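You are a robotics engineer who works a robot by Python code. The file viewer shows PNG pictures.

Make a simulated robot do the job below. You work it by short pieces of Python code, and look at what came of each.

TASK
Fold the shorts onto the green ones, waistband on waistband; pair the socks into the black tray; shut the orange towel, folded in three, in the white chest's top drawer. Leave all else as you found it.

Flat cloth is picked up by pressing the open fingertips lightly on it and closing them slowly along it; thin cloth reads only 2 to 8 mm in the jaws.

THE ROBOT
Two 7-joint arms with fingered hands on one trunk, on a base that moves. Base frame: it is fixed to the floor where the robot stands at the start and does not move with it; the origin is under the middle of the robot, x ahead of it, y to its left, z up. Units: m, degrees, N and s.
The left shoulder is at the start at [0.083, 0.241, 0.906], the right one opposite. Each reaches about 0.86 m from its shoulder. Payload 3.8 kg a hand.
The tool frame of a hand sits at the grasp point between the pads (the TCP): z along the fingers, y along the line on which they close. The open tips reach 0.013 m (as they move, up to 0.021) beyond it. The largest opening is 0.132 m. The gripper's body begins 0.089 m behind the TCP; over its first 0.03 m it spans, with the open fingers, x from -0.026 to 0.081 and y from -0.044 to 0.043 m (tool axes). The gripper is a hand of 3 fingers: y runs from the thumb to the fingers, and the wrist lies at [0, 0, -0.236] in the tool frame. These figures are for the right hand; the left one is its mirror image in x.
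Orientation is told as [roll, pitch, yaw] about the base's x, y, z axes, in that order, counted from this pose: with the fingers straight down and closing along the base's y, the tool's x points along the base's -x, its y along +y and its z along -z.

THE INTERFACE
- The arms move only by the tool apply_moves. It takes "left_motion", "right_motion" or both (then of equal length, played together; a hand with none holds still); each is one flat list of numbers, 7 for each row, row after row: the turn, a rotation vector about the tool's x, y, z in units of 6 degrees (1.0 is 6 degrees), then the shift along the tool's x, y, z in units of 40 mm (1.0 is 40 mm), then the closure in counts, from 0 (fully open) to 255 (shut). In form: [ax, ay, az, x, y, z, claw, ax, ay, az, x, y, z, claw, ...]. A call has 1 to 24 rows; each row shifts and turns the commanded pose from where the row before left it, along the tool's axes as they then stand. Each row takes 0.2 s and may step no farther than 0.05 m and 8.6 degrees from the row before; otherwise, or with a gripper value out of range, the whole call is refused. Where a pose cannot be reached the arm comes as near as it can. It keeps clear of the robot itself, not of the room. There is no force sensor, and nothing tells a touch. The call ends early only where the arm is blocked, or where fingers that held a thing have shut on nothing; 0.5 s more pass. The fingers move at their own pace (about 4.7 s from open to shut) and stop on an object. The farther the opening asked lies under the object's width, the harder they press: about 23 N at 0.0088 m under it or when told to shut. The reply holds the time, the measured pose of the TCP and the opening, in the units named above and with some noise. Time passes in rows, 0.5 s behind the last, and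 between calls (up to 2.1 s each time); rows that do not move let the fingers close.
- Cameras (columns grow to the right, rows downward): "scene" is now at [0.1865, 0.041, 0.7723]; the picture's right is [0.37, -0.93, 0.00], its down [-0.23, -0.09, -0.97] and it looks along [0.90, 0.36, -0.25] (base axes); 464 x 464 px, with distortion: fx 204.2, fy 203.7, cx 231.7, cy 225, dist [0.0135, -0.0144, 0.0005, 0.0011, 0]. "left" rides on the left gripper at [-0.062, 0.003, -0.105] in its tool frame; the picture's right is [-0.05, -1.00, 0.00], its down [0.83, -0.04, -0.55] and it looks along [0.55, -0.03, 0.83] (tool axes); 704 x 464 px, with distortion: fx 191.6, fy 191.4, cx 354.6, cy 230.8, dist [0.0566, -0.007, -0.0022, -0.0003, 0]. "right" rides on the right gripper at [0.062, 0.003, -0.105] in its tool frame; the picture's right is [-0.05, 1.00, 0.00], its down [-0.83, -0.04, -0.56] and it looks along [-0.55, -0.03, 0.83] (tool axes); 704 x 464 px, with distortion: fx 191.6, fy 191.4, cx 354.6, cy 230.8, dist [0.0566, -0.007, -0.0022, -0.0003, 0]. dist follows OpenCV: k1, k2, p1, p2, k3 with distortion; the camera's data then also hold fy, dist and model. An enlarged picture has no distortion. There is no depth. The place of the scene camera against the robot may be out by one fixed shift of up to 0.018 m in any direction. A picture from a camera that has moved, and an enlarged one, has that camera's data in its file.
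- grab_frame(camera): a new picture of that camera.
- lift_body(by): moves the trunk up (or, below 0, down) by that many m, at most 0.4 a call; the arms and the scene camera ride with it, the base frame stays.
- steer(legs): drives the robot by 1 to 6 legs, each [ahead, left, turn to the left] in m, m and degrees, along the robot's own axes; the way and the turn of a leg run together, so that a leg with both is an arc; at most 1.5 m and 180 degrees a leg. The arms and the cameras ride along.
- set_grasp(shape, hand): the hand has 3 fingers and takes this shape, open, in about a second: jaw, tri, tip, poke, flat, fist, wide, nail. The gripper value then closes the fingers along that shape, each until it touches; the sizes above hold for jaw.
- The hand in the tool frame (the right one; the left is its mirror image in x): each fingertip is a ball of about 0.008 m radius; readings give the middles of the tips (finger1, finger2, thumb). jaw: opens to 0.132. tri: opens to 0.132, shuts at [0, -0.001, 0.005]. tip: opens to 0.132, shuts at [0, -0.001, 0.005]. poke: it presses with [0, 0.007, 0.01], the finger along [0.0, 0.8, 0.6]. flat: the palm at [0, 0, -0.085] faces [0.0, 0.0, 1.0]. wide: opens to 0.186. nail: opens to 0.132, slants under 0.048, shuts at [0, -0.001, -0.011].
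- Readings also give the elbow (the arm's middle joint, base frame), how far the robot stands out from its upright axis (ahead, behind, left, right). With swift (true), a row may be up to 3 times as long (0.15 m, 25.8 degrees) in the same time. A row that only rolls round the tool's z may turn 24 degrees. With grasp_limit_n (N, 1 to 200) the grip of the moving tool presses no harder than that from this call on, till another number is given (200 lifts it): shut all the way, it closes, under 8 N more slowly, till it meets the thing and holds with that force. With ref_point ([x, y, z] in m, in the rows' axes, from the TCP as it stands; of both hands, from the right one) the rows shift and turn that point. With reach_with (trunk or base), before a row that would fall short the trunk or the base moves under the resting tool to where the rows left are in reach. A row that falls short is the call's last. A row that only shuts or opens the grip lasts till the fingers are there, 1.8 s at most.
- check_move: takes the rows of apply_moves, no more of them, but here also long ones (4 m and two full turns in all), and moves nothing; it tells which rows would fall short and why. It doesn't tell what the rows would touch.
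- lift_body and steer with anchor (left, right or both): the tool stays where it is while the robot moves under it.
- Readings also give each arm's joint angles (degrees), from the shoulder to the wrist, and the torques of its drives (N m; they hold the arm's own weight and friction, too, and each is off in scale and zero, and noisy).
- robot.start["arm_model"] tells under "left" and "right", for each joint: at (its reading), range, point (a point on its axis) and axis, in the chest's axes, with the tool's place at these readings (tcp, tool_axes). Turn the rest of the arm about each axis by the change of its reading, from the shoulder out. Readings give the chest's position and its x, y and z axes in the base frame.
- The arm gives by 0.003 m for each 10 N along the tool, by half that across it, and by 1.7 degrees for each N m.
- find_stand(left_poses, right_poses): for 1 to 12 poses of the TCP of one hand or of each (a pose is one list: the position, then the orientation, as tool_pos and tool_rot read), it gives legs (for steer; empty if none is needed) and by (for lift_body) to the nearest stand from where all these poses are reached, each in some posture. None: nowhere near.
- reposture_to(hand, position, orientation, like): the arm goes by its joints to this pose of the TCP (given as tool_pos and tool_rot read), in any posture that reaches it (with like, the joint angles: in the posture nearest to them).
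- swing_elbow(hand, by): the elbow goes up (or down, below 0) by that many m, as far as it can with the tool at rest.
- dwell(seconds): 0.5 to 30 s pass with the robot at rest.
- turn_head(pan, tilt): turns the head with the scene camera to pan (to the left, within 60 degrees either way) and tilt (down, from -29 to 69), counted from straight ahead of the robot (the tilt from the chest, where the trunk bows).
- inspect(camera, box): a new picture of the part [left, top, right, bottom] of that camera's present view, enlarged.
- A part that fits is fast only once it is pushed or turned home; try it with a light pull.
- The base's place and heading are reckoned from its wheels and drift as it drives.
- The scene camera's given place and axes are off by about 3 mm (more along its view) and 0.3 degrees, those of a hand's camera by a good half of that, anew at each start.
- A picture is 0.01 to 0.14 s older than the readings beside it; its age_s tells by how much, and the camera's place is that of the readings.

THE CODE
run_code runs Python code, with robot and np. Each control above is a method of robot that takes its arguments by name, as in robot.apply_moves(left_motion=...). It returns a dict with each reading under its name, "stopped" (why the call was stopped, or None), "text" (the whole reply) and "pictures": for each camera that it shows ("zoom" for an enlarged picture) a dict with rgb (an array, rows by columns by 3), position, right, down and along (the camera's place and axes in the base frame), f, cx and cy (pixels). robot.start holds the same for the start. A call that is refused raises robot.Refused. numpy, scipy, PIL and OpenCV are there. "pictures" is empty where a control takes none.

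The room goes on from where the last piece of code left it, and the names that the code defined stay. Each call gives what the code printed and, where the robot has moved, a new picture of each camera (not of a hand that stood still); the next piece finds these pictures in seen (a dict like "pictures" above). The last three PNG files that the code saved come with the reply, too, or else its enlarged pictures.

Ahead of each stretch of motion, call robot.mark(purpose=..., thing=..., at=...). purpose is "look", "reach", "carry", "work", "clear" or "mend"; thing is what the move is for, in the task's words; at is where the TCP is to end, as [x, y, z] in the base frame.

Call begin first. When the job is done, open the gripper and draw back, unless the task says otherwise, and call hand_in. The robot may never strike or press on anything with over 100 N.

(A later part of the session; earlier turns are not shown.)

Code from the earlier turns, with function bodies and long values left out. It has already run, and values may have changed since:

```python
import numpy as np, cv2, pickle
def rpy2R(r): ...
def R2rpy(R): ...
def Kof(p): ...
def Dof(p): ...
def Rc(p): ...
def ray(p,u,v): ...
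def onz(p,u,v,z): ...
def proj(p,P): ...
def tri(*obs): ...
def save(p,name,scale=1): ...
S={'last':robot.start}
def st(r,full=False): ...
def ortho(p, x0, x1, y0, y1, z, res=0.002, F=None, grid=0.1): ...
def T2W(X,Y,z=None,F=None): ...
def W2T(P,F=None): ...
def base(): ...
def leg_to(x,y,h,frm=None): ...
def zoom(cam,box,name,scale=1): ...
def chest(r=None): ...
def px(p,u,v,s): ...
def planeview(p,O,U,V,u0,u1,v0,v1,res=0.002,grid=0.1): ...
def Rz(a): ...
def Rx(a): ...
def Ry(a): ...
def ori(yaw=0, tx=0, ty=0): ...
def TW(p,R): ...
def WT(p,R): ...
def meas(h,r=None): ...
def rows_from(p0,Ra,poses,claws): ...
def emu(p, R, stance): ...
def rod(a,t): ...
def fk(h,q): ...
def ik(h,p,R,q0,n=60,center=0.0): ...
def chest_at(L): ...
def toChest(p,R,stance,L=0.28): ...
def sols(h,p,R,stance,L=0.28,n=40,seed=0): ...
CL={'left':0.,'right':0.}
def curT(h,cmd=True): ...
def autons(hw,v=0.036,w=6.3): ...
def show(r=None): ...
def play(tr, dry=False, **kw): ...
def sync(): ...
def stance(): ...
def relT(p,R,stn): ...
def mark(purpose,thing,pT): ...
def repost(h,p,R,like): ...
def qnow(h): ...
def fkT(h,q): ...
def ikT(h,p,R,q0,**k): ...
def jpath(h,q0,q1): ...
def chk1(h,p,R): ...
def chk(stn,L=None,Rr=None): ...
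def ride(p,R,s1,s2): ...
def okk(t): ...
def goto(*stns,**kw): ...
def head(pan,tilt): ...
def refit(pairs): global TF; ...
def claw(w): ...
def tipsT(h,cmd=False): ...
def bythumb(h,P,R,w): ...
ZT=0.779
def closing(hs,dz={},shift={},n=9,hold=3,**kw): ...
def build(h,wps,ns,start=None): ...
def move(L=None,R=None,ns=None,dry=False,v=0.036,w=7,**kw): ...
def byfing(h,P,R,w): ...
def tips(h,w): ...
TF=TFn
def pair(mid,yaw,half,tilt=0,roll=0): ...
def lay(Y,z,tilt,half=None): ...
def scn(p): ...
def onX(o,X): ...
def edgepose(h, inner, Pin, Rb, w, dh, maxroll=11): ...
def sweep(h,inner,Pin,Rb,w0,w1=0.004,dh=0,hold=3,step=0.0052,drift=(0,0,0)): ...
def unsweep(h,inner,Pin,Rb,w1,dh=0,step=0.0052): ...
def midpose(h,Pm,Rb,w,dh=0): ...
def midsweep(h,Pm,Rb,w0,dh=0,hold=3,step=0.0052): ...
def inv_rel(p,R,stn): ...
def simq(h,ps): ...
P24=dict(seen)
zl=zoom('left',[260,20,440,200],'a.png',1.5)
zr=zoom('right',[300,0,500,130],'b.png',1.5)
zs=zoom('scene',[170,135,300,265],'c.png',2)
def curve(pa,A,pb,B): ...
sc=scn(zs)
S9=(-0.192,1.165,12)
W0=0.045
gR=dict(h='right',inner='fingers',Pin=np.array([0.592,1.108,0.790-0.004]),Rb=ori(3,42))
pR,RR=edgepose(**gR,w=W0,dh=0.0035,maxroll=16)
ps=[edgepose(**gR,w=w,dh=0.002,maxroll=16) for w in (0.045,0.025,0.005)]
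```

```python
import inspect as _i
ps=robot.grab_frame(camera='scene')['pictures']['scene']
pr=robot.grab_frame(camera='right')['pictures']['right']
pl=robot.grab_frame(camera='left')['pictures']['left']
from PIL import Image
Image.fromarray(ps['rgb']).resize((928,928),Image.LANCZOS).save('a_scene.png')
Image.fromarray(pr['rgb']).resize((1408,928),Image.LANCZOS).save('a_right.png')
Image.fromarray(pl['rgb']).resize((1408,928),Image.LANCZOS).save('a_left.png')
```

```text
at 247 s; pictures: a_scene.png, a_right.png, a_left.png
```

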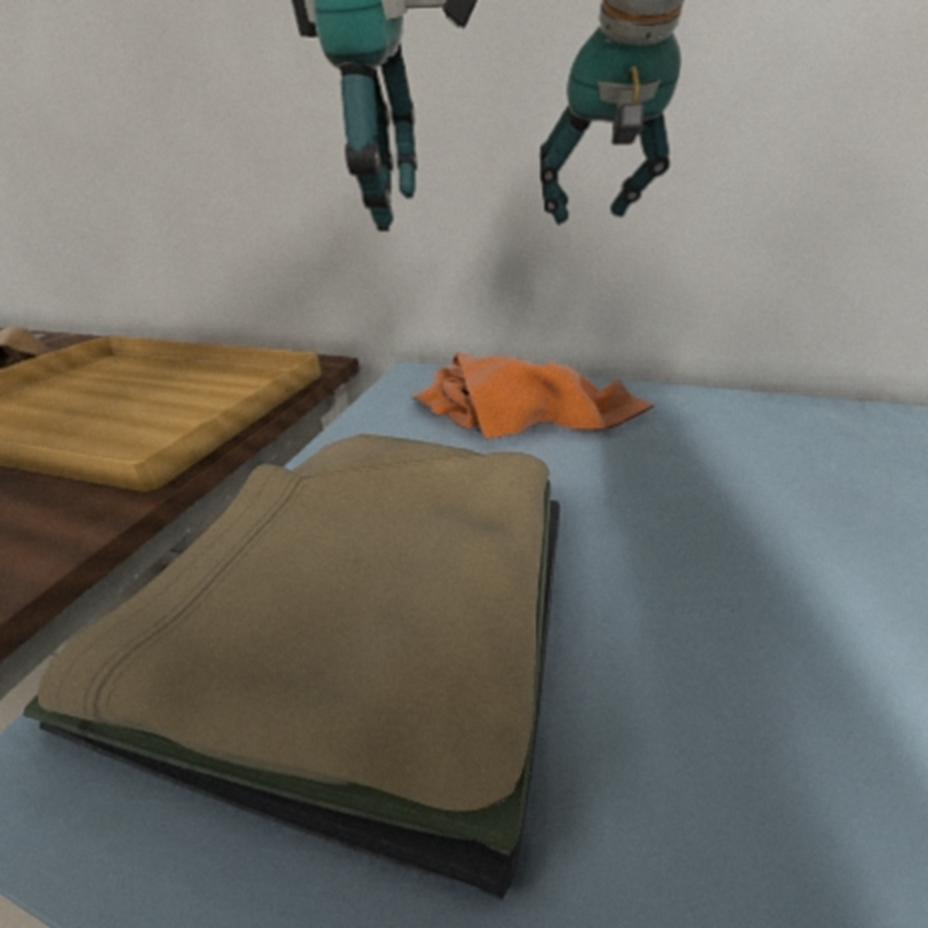

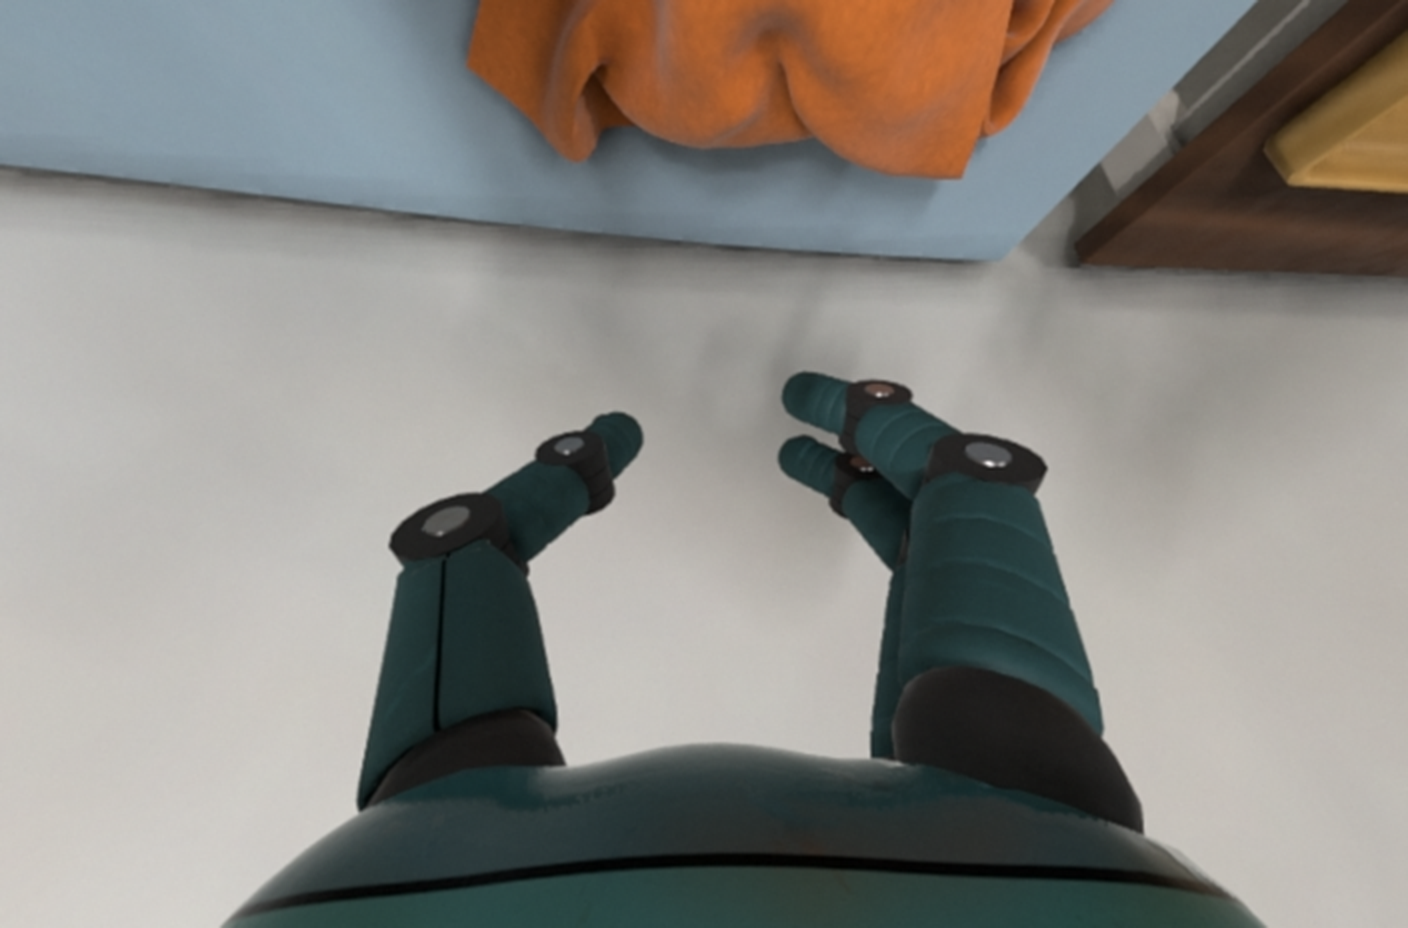

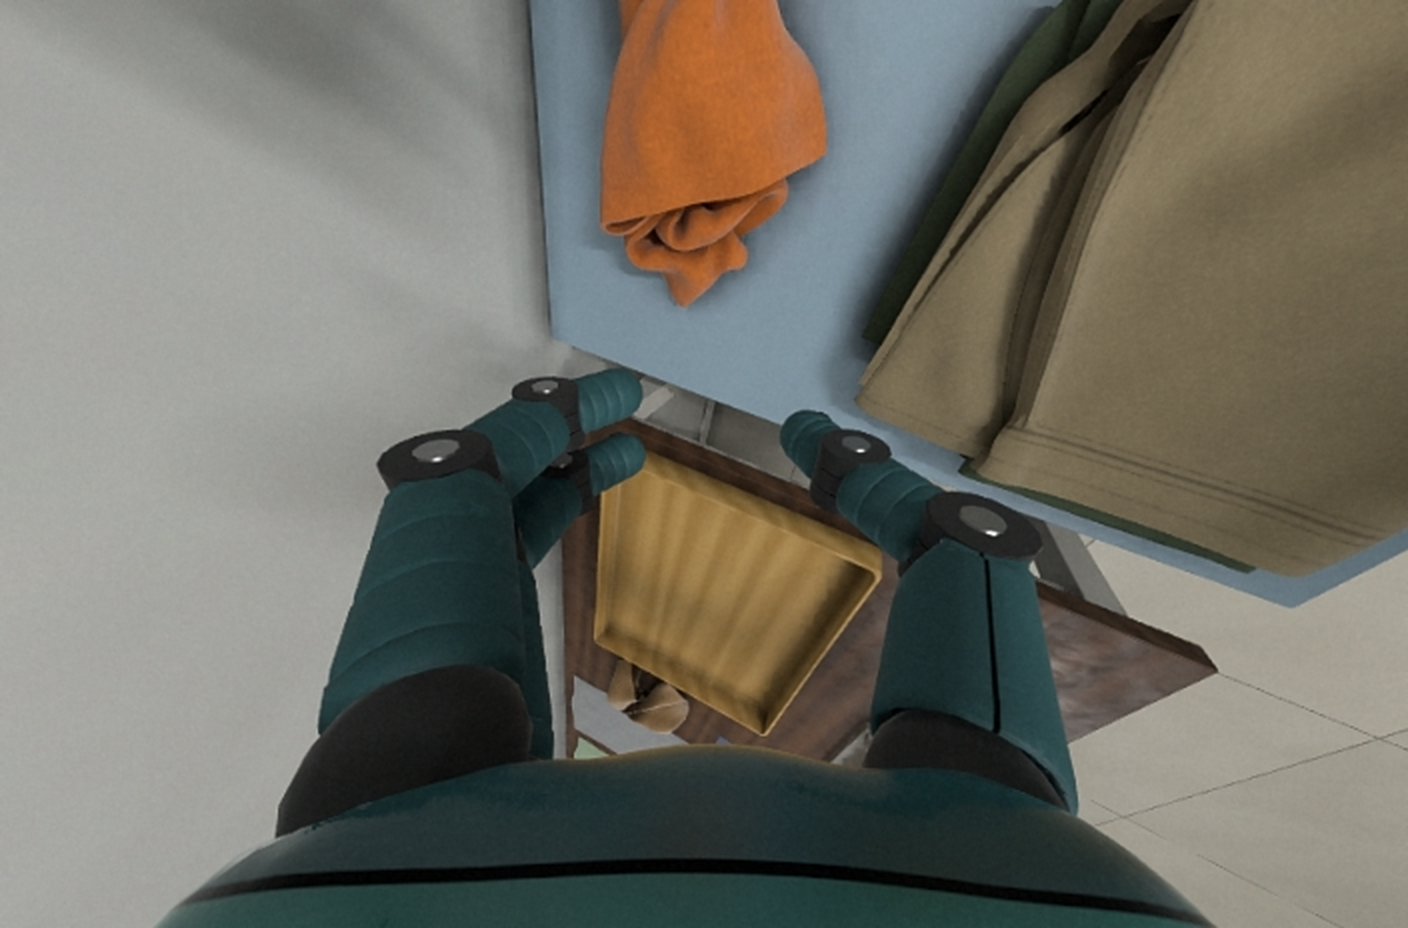

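```python
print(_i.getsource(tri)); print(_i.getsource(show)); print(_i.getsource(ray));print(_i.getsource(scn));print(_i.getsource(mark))
a=px(pr,468,69,2); b=px(scn(ps),654,405,2)
print('right onz',onz(*a,ZT+0.003), 'T:',W2T(*onz(*a,ZT+0.003)[:2]))
print('scene onz',W2T(*onz(*b,ZT+0.003)[:2]))
print(tri(a,b))
print(gR,W0,pR)
show()
```

```text
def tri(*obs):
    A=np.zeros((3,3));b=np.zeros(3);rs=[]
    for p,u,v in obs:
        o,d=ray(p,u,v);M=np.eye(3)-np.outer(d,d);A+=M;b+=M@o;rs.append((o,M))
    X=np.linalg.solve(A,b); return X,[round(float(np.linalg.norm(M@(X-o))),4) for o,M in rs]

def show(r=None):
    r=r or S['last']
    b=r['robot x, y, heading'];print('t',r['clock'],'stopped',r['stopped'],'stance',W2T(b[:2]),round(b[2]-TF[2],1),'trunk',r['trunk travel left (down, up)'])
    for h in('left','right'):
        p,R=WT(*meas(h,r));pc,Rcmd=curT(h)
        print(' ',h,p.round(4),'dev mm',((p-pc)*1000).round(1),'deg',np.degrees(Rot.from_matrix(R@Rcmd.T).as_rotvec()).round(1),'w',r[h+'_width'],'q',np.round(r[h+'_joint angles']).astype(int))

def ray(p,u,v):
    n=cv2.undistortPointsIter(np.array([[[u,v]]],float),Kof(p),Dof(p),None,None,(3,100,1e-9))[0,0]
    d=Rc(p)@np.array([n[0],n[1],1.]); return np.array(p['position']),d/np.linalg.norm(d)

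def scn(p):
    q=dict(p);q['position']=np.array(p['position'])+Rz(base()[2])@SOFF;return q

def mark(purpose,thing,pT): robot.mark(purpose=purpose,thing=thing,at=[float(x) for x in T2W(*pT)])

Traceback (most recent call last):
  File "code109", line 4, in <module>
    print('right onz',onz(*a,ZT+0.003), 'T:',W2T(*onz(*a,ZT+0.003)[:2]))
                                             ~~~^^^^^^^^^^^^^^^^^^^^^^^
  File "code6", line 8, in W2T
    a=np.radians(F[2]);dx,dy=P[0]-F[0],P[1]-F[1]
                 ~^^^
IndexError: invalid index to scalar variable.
at 247 s; pictures: none, as the robot has not moved
```

```python
print('right T:',W2T(onz(*a,ZT+0.003)))
print('scene onz',W2T(onz(*b,ZT+0.003)))
X,e=tri(a,b);print(W2T(X),e)
print(gR,W0,pR)
show()
```

```text
right T: [0.604 1.065 0.782]
scene onz [0.608 1.06  0.782]
[0.603 1.064 0.784] [0.0022, 0.0022]
{'h': 'right', 'inner': 'fingers', 'Pin': array([0.592, 1.108, 0.786]), 'Rb': array([[-0.742, -0.039,  0.669],
       [-0.052,  0.999,  0.   ],
       [-0.668, -0.035, -0.743]])} 0.045 [0.595 1.078 0.793]
t 246.8 stopped None stance [-0.189  1.165] 12.0 trunk [-0.478, 0.004]
  left [0.421 1.375 1.039] dev mm [0. 0. 0.] deg [0. 0. 0.] w 0.0444 q [ 103   38  -80   66  -95   75 -132]
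  right [0.559 1.193 1.029] dev mm [0. 0. 0.] deg [0. 0. 0.] w 0.0447 q [ 95  33 -70  51  64 -67 -43]
at 247 s; pictures: none, as the robot has not moved
```

```python
gR=dict(h='right',inner='fingers',Pin=[0.597,1.108,0.786],Rb=ori(3,42))
pR,RR=edgepose(**gR,w=W0,dh=0.0035,maxroll=16)
print(pR,(pR+tips('right',W0)@RR.T).round(4))
mark('reach','the orange towel',pR)
wp=[(pR+[-0.012,0,0.045],RR,claw(W0))]
move(R=wp,dry=True)
move(R=wp)
print(tipsT('right'))
pr=robot.grab_frame(camera='right')['pictures']['right']
Image.fromarray(pr['rgb']).resize((1408,928),Image.LANCZOS).save('a_right.png')
zs=zoom('scene',[250,140,370,260],'a_zs.png')
```

```text
[0.6   1.078 0.793] [[0.588 1.107 0.786]
 [0.606 1.109 0.802]
 [0.61  1.049 0.784]]
rows [7]
every row is in reach
t 248.7 stopped None stance [-0.189  1.165] 12.0 trunk [-0.478, 0.004]
  left [0.42  1.376 1.039] dev mm [-0.7  0.3  0.1] deg [0. 0. 0.] w 0.0444 q [ 103   38  -80   67  -95   75 -132]
  right [0.588 1.078 0.839] dev mm [-0.6 -0.2  0.9] deg [-0.   0.  -0.2] w 0.0447 q [ 71  41 -69  51  65 -33 -54]
[[0.575 1.108 0.833]
 [0.593 1.11  0.848]
 [0.598 1.048 0.829]]
at 249 s; pictures: scene, right, a_right.png, a_zs.png
```

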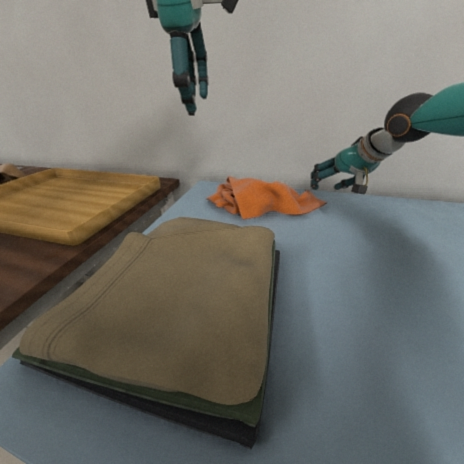

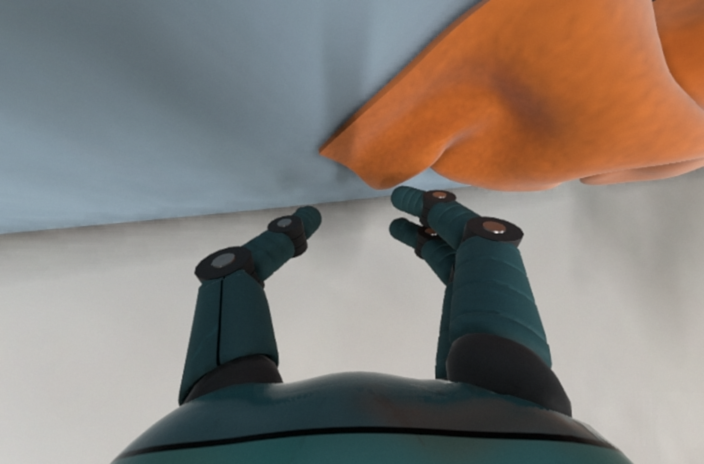

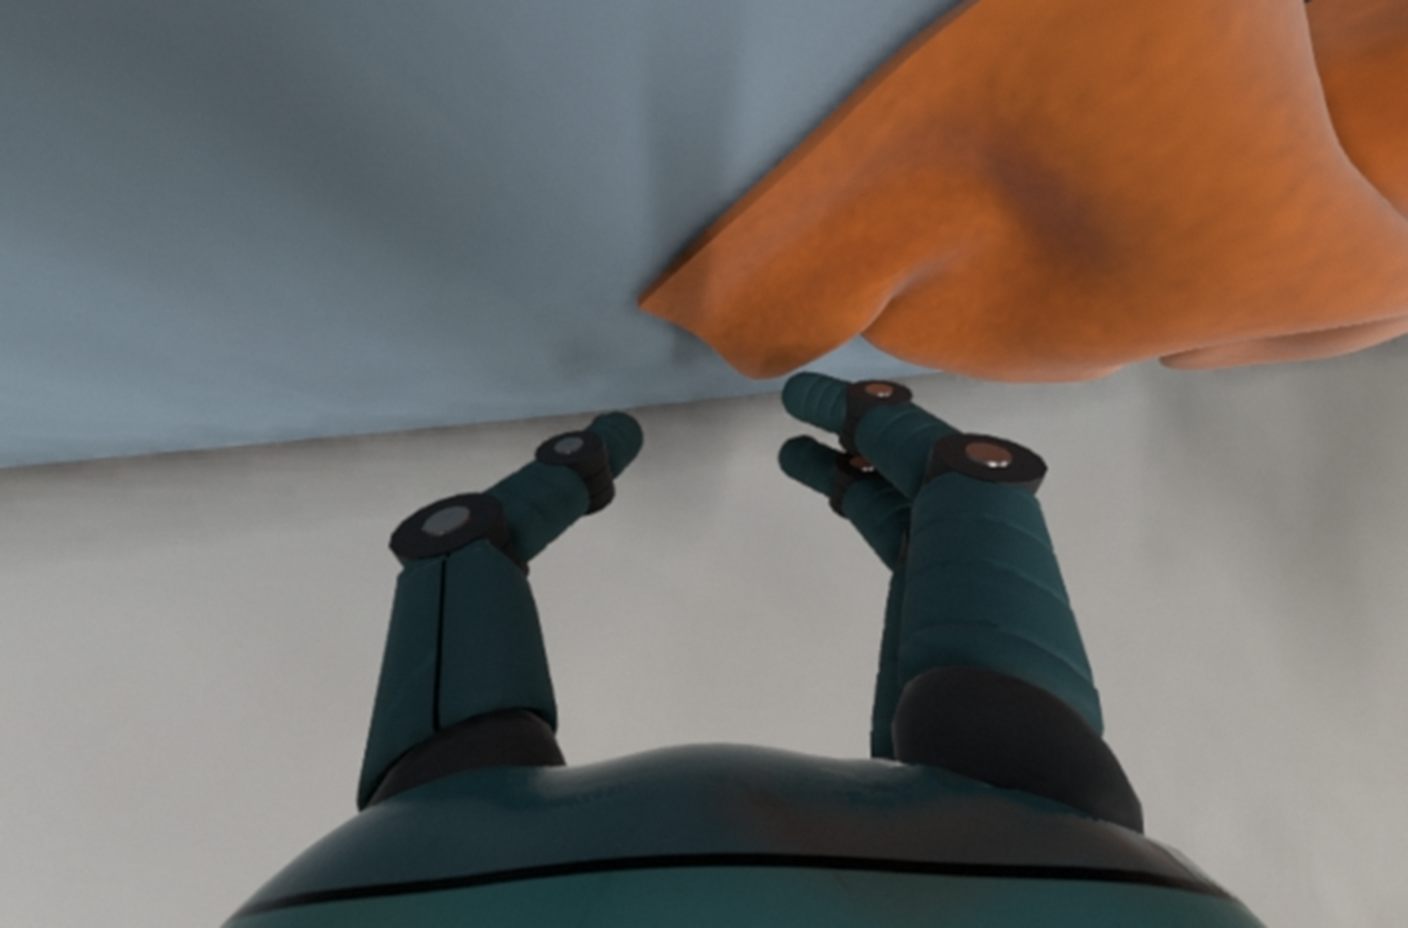

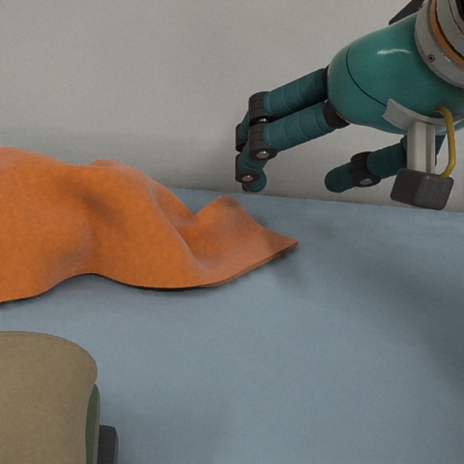

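```python
a2=px(pr,640,301,2)
print(W2T(onz(*a2,ZT+0.003)));X,e=tri(a,a2);print(W2T(X),e)
X,e=tri(a,a2,(scn(zs),298,241));print(W2T(X),e)
print('edge',W2T(onz(*px(pr,800,150,2),ZT+0.002)),W2T(onz(*px(pr,965,0,2),ZT+0.002)),'far edge',W2T(onz(*px(pr,700,337,2),ZT+0.004)))
X,e=tri(px(pr,755,378,2),(scn(zs),225,195));print('loop',W2T(X),e)
```

```text
[0.596 1.065 0.782]
[0.605 1.065 0.777] [0.0019, 0.0019]
[0.601 1.064 0.782] [0.0027, 0.0038, 0.0037]
edge [0.545 1.105 0.781] [0.518 1.128 0.781] far edge [0.62  1.091 0.783]
loop [0.63  1.115 0.803] [0.0028, 0.0028]
at 249 s; pictures: none, as the robot has not moved
```

```python
gR=dict(h='right',inner='fingers',Pin=[0.593,1.108,0.7865],Rb=ori(3,42))
pR,RR=edgepose(**gR,w=W0,dh=0.0035,maxroll=16)
mark('reach','the orange towel',pR)
move(R=[(pR+[-0.002,0,0.012],RR,claw(W0)),(pR,RR,claw(W0))],ns=[2,2])
print(tipsT('right'))
zs=zoom('scene',[280,160,360,240],'a_zs.png')
```

```text
t 249.8 stopped None stance [-0.189  1.165] 12.0 trunk [-0.478, 0.004]
  left [0.42  1.376 1.04 ] dev mm [-1.   0.3  0.5] deg [ 0.  -0.1 -0. ] w 0.0444 q [ 103   38  -80   67  -95   75 -132]
  right [0.596 1.078 0.796] dev mm [-0.3  0.2  2.8] deg [-0.1 -0.2 -0.2] w 0.0447 q [ 69  33 -67  36  72 -28 -66]
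[[0.583 1.108 0.79 ]
 [0.601 1.11  0.806]
 [0.604 1.049 0.788]]
at 250 s; pictures: scene, right, a_zs.png
```

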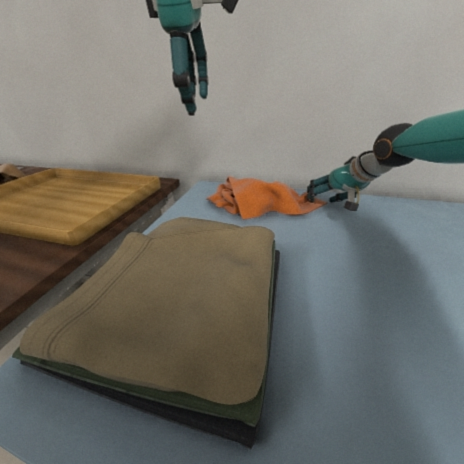

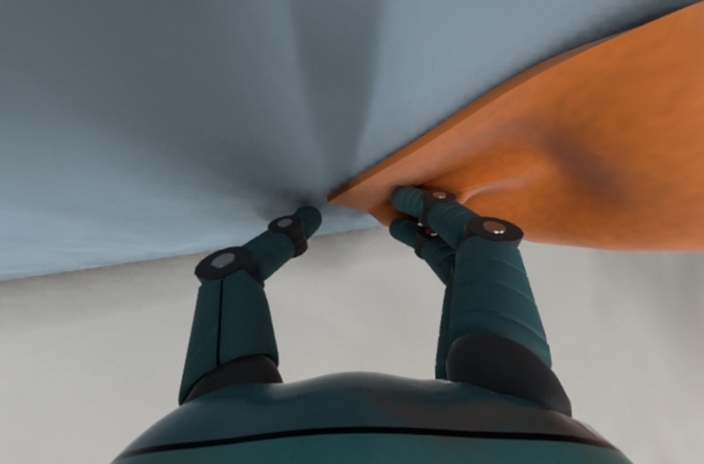

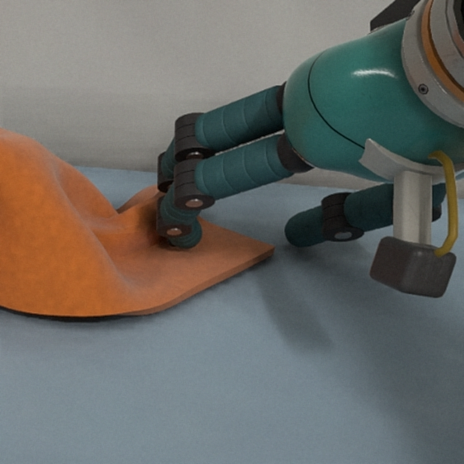

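```python
def sweep2(h,inner,Pin,Rb,w0,w1=0.004,dh=0,hold=3,step=0.0052,maxroll=16):
    n=int(np.ceil((w0-w1)/step));ws=np.linspace(w0,w1,n+1)[1:]
    ps=[edgepose(h,inner,np.array(Pin),Rb,max(w,0.004),dh,maxroll) for w in ws];cs=[claw(w) if w>=0.012 else 255. for w in ws]
    return (ps+[ps[-1]]*hold,cs+[cs[-1]]*hold),ws
tr,ws=sweep2(**gR,w0=W0,dh=0.0045,maxroll=23)
for (p,R),w in zip(tr[0],ws): print(round(w,4),(p+tips('right',w)@R.T).round(4).tolist(),'cam',(p+R@[0.062,0.003,-0.105]).round(3))
play({'right':tr},dry=True)
```

```text
0.0399 [[0.5841, 1.1074, 0.7865], [0.6019, 1.1086, 0.8025], [0.6078, 1.0568, 0.7821]] cam [0.487 1.042 0.825]
0.0348 [[0.5841, 1.1074, 0.7865], [0.6019, 1.1086, 0.8025], [0.6066, 1.063, 0.7829]] cam [0.487 1.043 0.824]
0.0296 [[0.5841, 1.1074, 0.7865], [0.6019, 1.1086, 0.8025], [0.6047, 1.0688, 0.7846]] cam [0.487 1.046 0.825]
0.0245 [[0.5841, 1.1074, 0.7865], [0.6019, 1.1086, 0.8025], [0.6028, 1.0746, 0.7863]] cam [0.486 1.049 0.825]
0.0194 [[0.5841, 1.1074, 0.7865], [0.6019, 1.1086, 0.8025], [0.6009, 1.0803, 0.788]] cam [0.485 1.052 0.826]
0.0143 [[0.5841, 1.1074, 0.7865], [0.6019, 1.1086, 0.8025], [0.5991, 1.0857, 0.7894]] cam [0.484 1.055 0.827]
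0.0091 [[0.5841, 1.1074, 0.7865], [0.6019, 1.1086, 0.8025], [0.5974, 1.0911, 0.7909]] cam [0.484 1.058 0.827]
0.004 [[0.5841, 1.1074, 0.7865], [0.6019, 1.1086, 0.8025], [0.5957, 1.0964, 0.7924]] cam [0.483 1.06  0.828]
every row is in reach
at 250 s; pictures: scene
```

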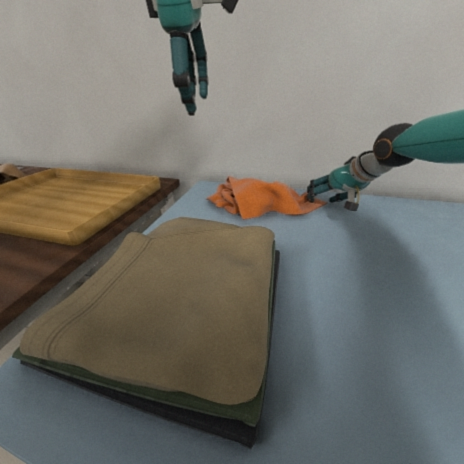

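```python
mark('reach','the orange towel',tr[0][-1][0])
play({'right':tr})
print(tipsT('right'))
zs=zoom('scene',[280,160,360,240],'a_zs.png')
zr=zoom('right',[280,150,440,280],'a_zr.png')
```

```text
t 252.5 stopped None stance [-0.189  1.165] 12.0 trunk [-0.478, 0.004]
  left [0.42  1.376 1.04 ] dev mm [-0.8  0.1  0.3] deg [0. 0. 0.] w 0.0444 q [ 103   38  -80   67  -95   75 -132]
  right [0.592 1.102 0.797] dev mm [-0.7  0.4  1.6] deg [0.1 0.  0. ] w 0.0041 q [ 68  30 -58  31  87 -28 -88]
[[0.584 1.111 0.788]
 [0.602 1.109 0.804]
 [0.594 1.098 0.795]]
at 252 s; pictures: scene, right, a_zs.png, a_zr.png
```

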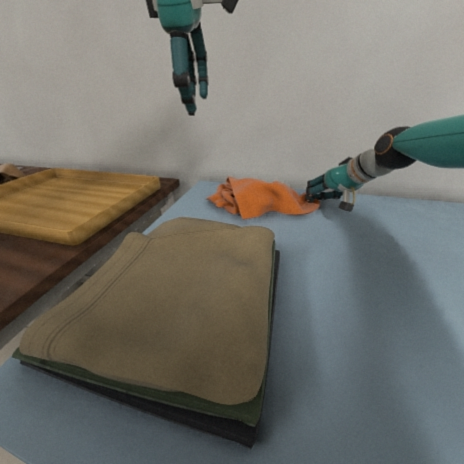

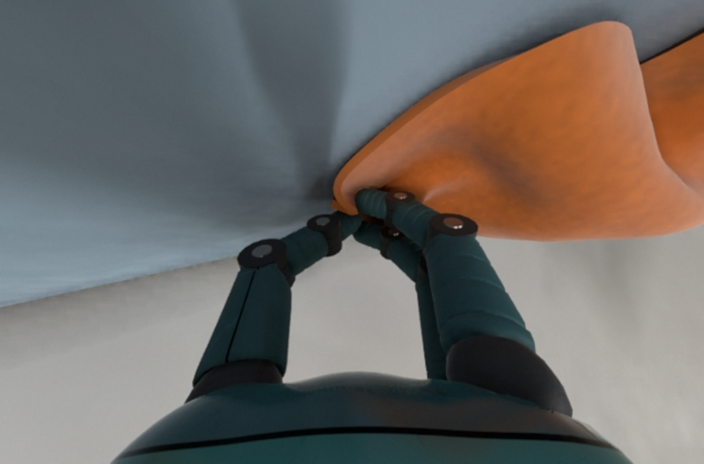

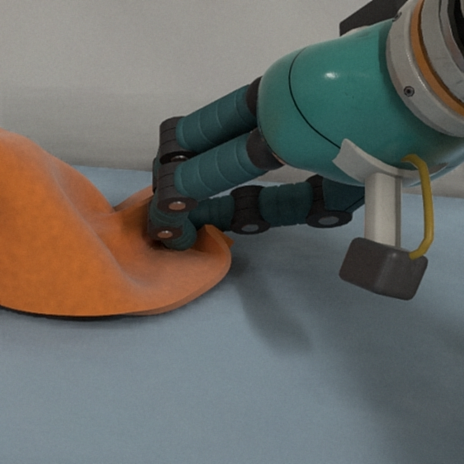

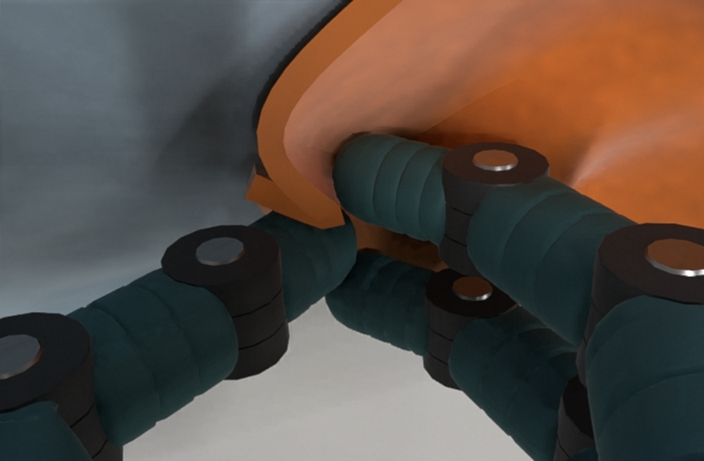

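```python
print('scene cam',W2T(seen['scene']['position']))
p0,R0_=curT('right')
wp=[(p0+[-0.005,0.003,0.03],R0_,255),([0.54,1.11,0.95],ori(-15,35,5),255)]
mark('carry','the orange towel',wp[-1][0])
move(R=wp,ns=[2,6],dry=True)
move(R=wp,ns=[2,6])
zr=zoom('right',[280,150,440,280],'a_zr.png')
zs=zoom('scene',[180,70,380,270],'a_zs.png',2)
```

```text
scene cam [0.017 1.209 1.05 ]
rows [2, 6]
every row is in reach
!! ['stopped in row 8 (right hand): the held thing left the tool; the commanded pose is now the measured one'] stopped in row 8 (right hand): the held thing left the tool; the commanded pose is now the measured one
t 254.5 stopped stopped in row 8 (right hand): the held thing left the tool; the commanded pose is now the measured one stance [-0.189  1.165] 12.0 trunk [-0.478, 0.004]
  left [0.42  1.376 1.039] dev mm [-0.7  0.4 -0.1] deg [0. 0. 0.] w 0.0444 q [ 103   38  -80   66  -95   75 -132]
  right [0.539 1.11  0.951] dev mm [-0.5  0.2  0.6] deg [ 0.3 -0.4 -0.2] w 0.0 q [ 82  46 -68  70  58 -63 -14]
Traceback (most recent call last):
  File "code116", line 7, in <module>
    move(R=wp,ns=[2,6])
    ~~~~^^^^^^^^^^^^^^^
  File "code36", line 23, in move
    return play(tr,dry,**kw)
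  File "code16", line 52, in play
    raise RuntimeError('move ended early')
RuntimeError: move ended early
at 254 s; pictures: scene, right
```

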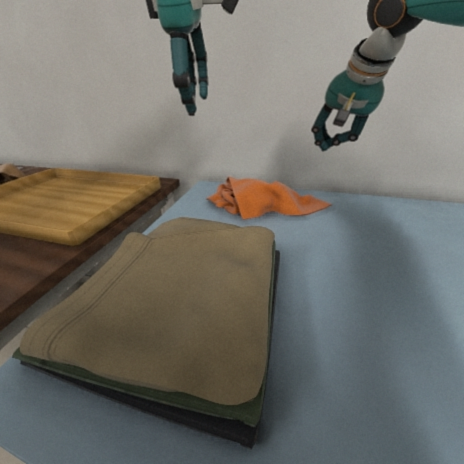

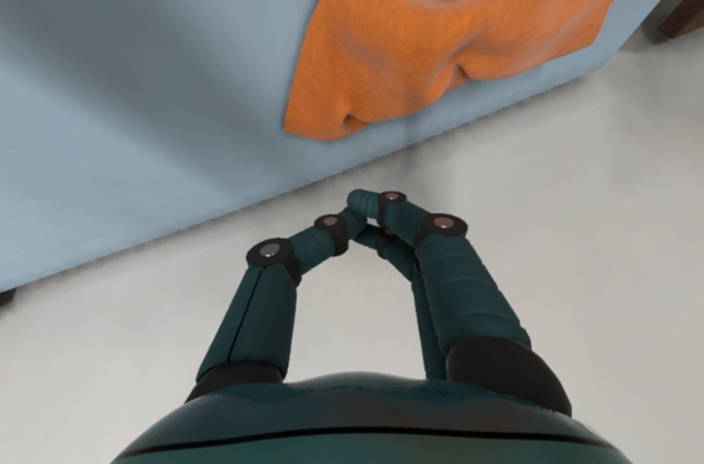

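```python
print(S['last']['text'])
pr=robot.grab_frame(camera='right')['pictures']['right']
zs=zoom('scene',[270,160,350,240],'a_zs.png')
zr=zoom('right',[250,30,410,160],'a_zr.png')
```

```text
clock: 254.5
left_tool_pos: [0.425, 1.9141, 1.0391]
left_tool_rot: [21.9, 0.0, -72.6]
left_width: 0.0444
left_shape: jaw
left_fingertips: [[-0.0122, 0.0292, 0.0038], [0.0111, 0.0301, 0.0063], [-0.0001, -0.032, 0.0043]]
left_joint angles: [103.3, 37.5, -80.3, 66.5, -94.9, 74.8, -131.5]
left_joint torques: [19.12, 4.68, 6.64, -1.19, -0.15, -0.31, 0.05]
left_elbow: [0.0661, 2.0059, 1.254]
right_tool_pos: [0.5849, 1.6707, 0.9506]
right_tool_rot: [16.0, -32.4, -10.8]
right_width: 0.0
right_shape: jaw
right_fingertips: [[0.0125, 0.0028, 0.0039], [-0.0118, 0.0031, 0.0035], [0.0004, -0.0012, 0.0007]]
right_joint angles: [82.1, 45.7, -68.4, 70.4, 57.5, -63.0, -13.9]
right_joint torques: [23.41, 6.51, 4.41, 0.24, -0.4, 0.16, 0.0]
right_elbow: [0.29, 1.3801, 1.1601]
right joints allow a turn about the tool's z of: [260.0, -160.0]
trunk travel left (down, up): [-0.478, 0.004]
robot x, y, heading: [-0.1428, 1.6088, 21.2]
stands out: [0.73, 0.28, 0.36, 0.44]
chest position: [-0.1584, 1.6022, 1.1807]
chest axes: [[0.9218, 0.3618, -0.1394], [-0.3654, 0.9309, -0.0003], [0.1296, 0.0512, 0.9902]]
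head pan, tilt: [0.0, 31.9]
stopped in row 8 (right hand): the held thing left the tool; the commanded pose is now the measured one
at 254 s; pictures: a_zs.png, a_zr.png
```

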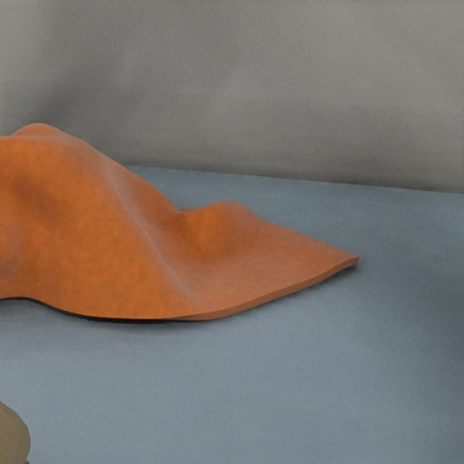

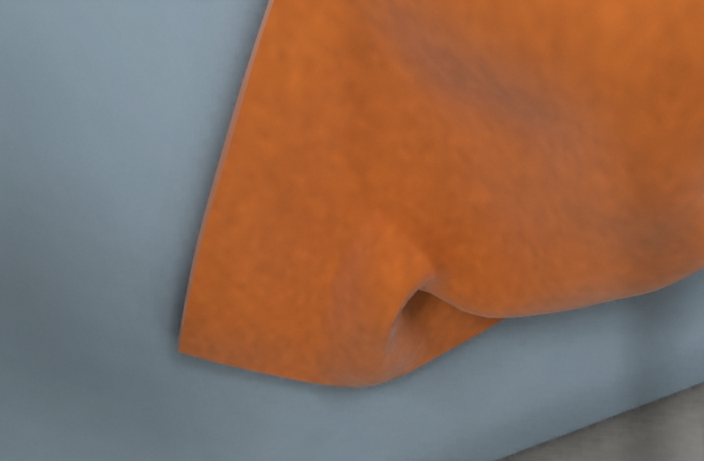

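```python
im=ortho(pr,0.44,0.70,0.98,1.26,ZT+0.003,0.0004,F=TF,grid=0.02);Image.fromarray(im).save('a_o.png')
X,e=tri((zr,180,351),(scn(zs),358,258));print('C1',W2T(X),e,W2T(onz(zr,180,351,ZT+0.004)))
X,e=tri((zr,365,387),(scn(zs),228,203));print('loop',W2T(X),e)
for stn in [(-0.189,1.165,12),(-0.2,1.165,22),(-0.2,1.165,28),(-0.21,1.165,35),(-0.2,1.12,28)]:
    for t in (5,12,20):
        print(stn,t,chk(stn,None,[([0.575,1.085,0.84],Rz(-12)@ori(0,t)),([0.575,1.075,0.79],Rz(-12)@ori(0,t))])[:110])
```

```text
C1 [0.588 1.053 0.786] [0.0018, 0.0018] [0.59  1.054 0.783]
loop [0.622 1.108 0.794] [0.003, 0.003]
(-0.189, 1.165, 12) 5 right hand would fall short: row 1, 2 (row 1: the arm is stretched; short by 0.053 m and 14.0 degrees; the las
(-0.189, 1.165, 12) 12 right hand would fall short: row 1, 2 (row 1: the arm is stretched; short by 0.04 m and 8.0 degrees; the last 
(-0.189, 1.165, 12) 20 right hand would fall short: row 1, 2 (row 1: the arm is stretched; short by 0.022 m and 4.0 degrees; the last
(-0.2, 1.165, 22) 5 right hand would fall short: row 1, 2 (row 1: the arm is stretched; short by 0.055 m and 9.0 degrees; the last
(-0.2, 1.165, 22) 12 right hand would fall short: row 1, 2 (row 1: the arm is stretched; short by 0.027 m and 4.0 degrees; the last
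(-0.2, 1.165, 22) 20 every row is in reach
(-0.2, 1.165, 28) 5 right hand would fall short: row 1, 2 (row 1: the arm is stretched; short by 0.031 m and 4.0 degrees; the last
(-0.2, 1.165, 28) 12 right hand would fall short: row 2 (row 2: the arm is stretched; short by 0.013 m and 0.0 degrees; the last po
(-0.2, 1.165, 28) 20 every row is in reach
(-0.21, 1.165, 35) 5 right hand would fall short: row 1, 2 (row 1: the arm is stretched; short by 0.004 m and 0.0 degrees; the last
(-0.21, 1.165, 35) 12 every row is in reach
(-0.21, 1.165, 35) 20 every row is in reach
(-0.2, 1.12, 28) 5 right hand would fall short: row 1, 2 (row 1: the arm is stretched; short by 0.043 m and 7.0 degrees; the last
(-0.2, 1.12, 28) 12 right hand would fall short: row 1, 2 (row 1: the arm is stretched; short by 0.008 m and 1.0 degrees; the last
(-0.2, 1.12, 28) 20 every row is in reach
at 254 s; pictures: scene, a_o.png
```

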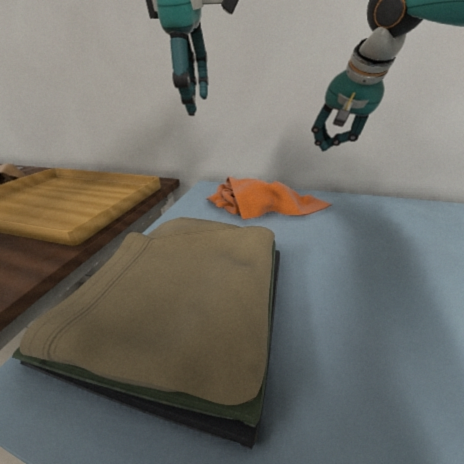

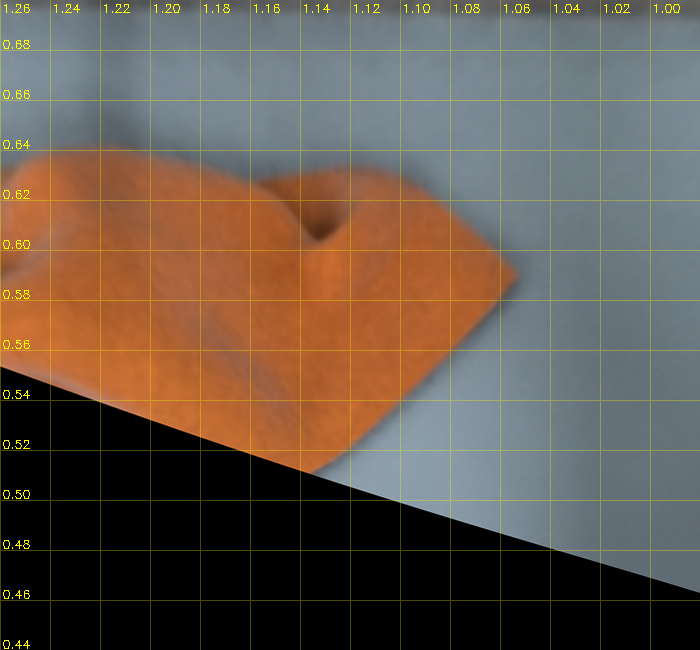

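```python
for t in (10,18):
    print(t,chk((-0.189,1.165,12),None,[([0.575,1.078,0.79],Rz(-12)@ori(0,t))]))
print(robot.start['text'][:1800])
c,C=chest();am=robot.start['arm_model']['right'];print(am if not isinstance(am,dict) else {k:(v if k!='joints' else v[:4]) for k,v in am.items()})
```

```text
10 right hand would fall short: row 1 (row 1: the arm is stretched; short by 0.067 m and 11.0 degrees; the last pose is in reach with the trunk moved by -0.1 m; with reach_with the robot looks for a place from which the rows are in reach)
18 right hand would fall short: row 1 (row 1: the arm is stretched; short by 0.047 m and 6.0 degrees; the last pose is in reach with the trunk moved by -0.15 m; with reach_with the robot looks for a place from which the rows are in reach)
clock: 0.0
left_tool_pos: [0.389, 0.4397, 0.8034]
left_tool_rot: [0.5, 0.2, 0.0]
left_width: 0.1319
left_shape: jaw
left_fingertips: [[-0.0128, 0.0738, 0.0048], [0.0121, 0.0739, 0.0049], [-0.0002, -0.0746, 0.0039]]
left_joint angles: [-48.6, 97.8, 101.6, 114.1, -72.0, 98.9, -61.6]
left_joint torques: [2.73, -0.33, 6.96, -1.69, 0.0, -0.01, 0.08]
left_elbow: [0.1191, 0.5529, 0.986]
right_tool_pos: [0.477, -0.0049, 0.8335]
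right_tool_rot: [0.0, 0.2, 0.1]
right_width: 0.1319
right_shape: jaw
right_fingertips: [[0.0124, 0.0741, 0.0055], [-0.012, 0.0741, 0.0048], [-0.0002, -0.0758, 0.0038]]
right_joint angles: [143.6, 47.8, -74.2, 98.4, 110.4, -97.6, -5.7]
right_joint torques: [19.3, 3.82, 4.56, -1.29, 0.11, -0.02, -0.02]
right_elbow: [0.421, -0.295, 1.0201]
trunk travel left (down, up): [-0.198, 0.284]
robot x, y, heading: [-0.0002, 0.0023, 0.1]
stands out: [0.52, 0.3, 0.62, 0.35]
chest position: [0.0756, -0.0, 0.9044]
chest axes: [[0.7844, 0.0, -0.6202], [0.0, 1.0, 0.0], [0.6202, 0.0, 0.7844]]
head pan, tilt: [21.7, 14.4]
{'at': [143.56, 47.79, -74.16, 98.45, 110.43, -97.56, -5.73], 'range': [[-66.0, 170.0], [-23.0, 147.0], [-147.0, 147.0], [2.0, 144.0], [-164.0, 164.0], [-115.0, 115.0], [-172.0, 172.0]], 'point': [[0.02, -0.1739, 0.0], [0.0321, -0.232, 0.0352], [0.0816, -0.2593, 0.1137], [0.199, -0.2946, 0.3054], [0.2139, -0.2047, 0.3461], [0.2129, -0.0051, 0.3793], [0.2469, -0.0051, 0.336]], 'axis': [[0.0, -0.9553, 0.2955], [0.8045, -0.1755, -0.5674], [0.5112, -0.2816, 0.812], [-0.8565, -0.0887, 0.5085], [-0.0047, 0.9864, 0.1642], [0.7826, -0.0986, 0.6146], [0.6177, 0.0006, -0.7864]], 'slides': [False, False, False, False, False, False, False], 'tcp': [0.3589, -0.005, 0.1934], 'tool_axes': [[-0.7864, -0.0012, -0.6177], [-0.0013, 1.0, -0.0003], [0.6177, 0.0006, -0.7864]]}
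at 254 s; pictures: scene
```

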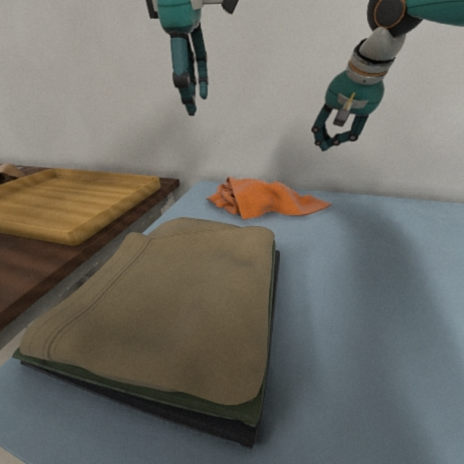

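```python
CL['right']=255
Rb=Rz(-22)@ori(0,7)
gR=dict(h='right',inner='fingers',Pin=[0.592,1.111,0.7875],Rb=Rb)
pR,RR=edgepose(**gR,w=W0,dh=0.0045)
tr=sweep(**gR,w0=W0,dh=0.0045)
print(pR,(pR+tips('right',W0)@RR.T).round(4))
for stn in [(-0.2,1.165,33),(-0.2,1.165,36),(-0.2,1.17,39)]:
    print(stn,chk(stn,None,[(pR+[0,0,0.05],RR),(pR,RR),tr[0][-1]])[:150])
```

```text
[0.58  1.083 0.791] [[0.581 1.115 0.787]
 [0.603 1.107 0.79 ]
 [0.57  1.054 0.783]]
(-0.2, 1.165, 33) right hand would fall short: row 3 (row 3: the arm is stretched; short by 0.01 m and 2.0 degrees; the last pose is in reach with the trunk moved by -0
(-0.2, 1.165, 36) every row is in reach
(-0.2, 1.17, 39) every row is in reach
at 254 s; pictures: scene
```

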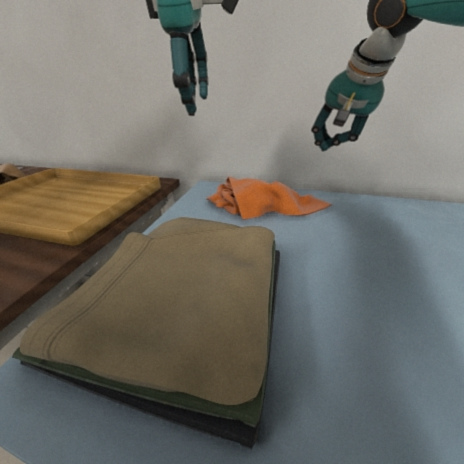

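```python
mark('mend','the orange towel',pR+[0,0,0.04])
goto((-0.197,1.17,39),anchor='right')
head(-42,28)
wp=[(pR+[0,0,0.04],RR,claw(W0))]
move(R=wp,ns=[8],dry=True)
```

```text
t 258.7 stopped None stance [-0.198  1.169] 39.8 trunk [-0.478, 0.003]
  left [0.246 1.639 1.039] dev mm [ 2.8 -0.5  0.1] deg [ 0.   0.  -0.4] w 0.0444 q [ 103   37  -80   66  -95   75 -132]
  right [0.54  1.116 0.951] dev mm [0.6 6.2 0. ] deg [-0.  -0.1  0.5] w 0.0 q [ 61  90 -63 100  59 -59   4]
rows [8]
every row is in reach
at 260 s; pictures: scene, right, left
```

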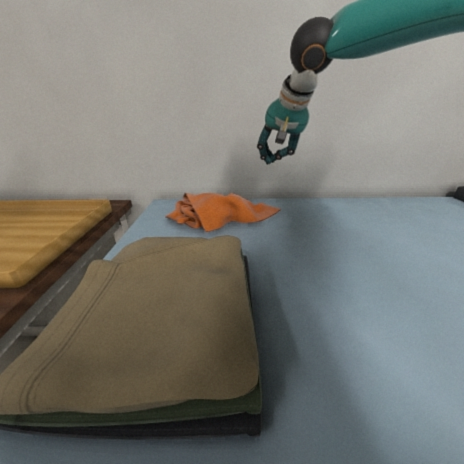

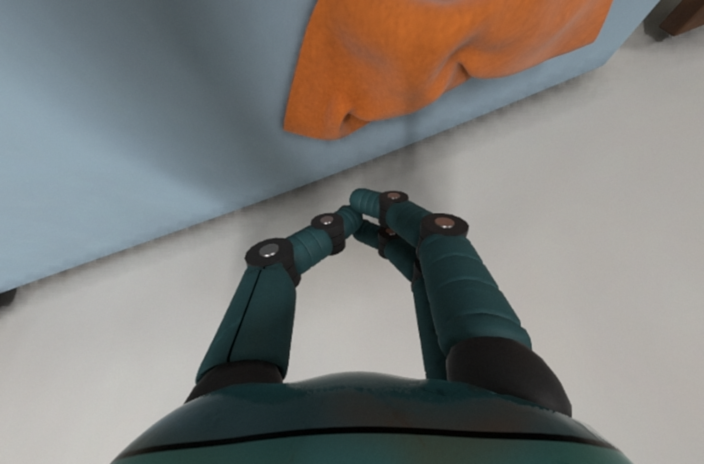

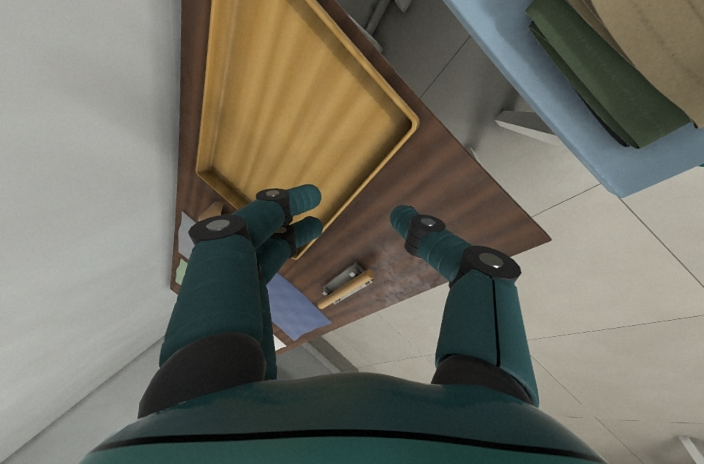

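```python
sync()
zr=zoom('right',[250,30,410,160],'a_zr.png')
pr=seen['right']
print('C1 now',W2T(onz(pr,284,130,ZT+0.004)))
gR['Pin']=[0.592,1.117,0.7875]
pR,RR=edgepose(**gR,w=W0,dh=0.0045)
move(R=[(pR+[0,0,0.035],RR,claw(W0))],ns=[8])
pr=robot.grab_frame(camera='right')['pictures']['right']
im=ortho(pr,0.50,0.68,1.0,1.2,ZT+0.004,0.0003,F=TF,grid=0.02);Image.fromarray(im).save('a_o.png')
print(tipsT('right'))
```

```text
C1 now [0.591 1.061 0.783]
t 262.2 stopped None stance [-0.198  1.169] 39.8 trunk [-0.478, 0.003]
  left [0.246 1.639 1.039] dev mm [0.  0.1 0.1] deg [0. 0. 0.] w 0.0444 q [ 103   37  -80   66  -95   75 -132]
  right [0.58  1.089 0.826] dev mm [-0.2 -0.3  0.4] deg [0.2 0.3 0.3] w 0.0439 q [ 61  66 -62  48  89 -66 -35]
[[0.581 1.121 0.824]
 [0.603 1.113 0.827]
 [0.569 1.06  0.818]]
at 262 s; pictures: scene, right, a_zr.png, a_o.png
```

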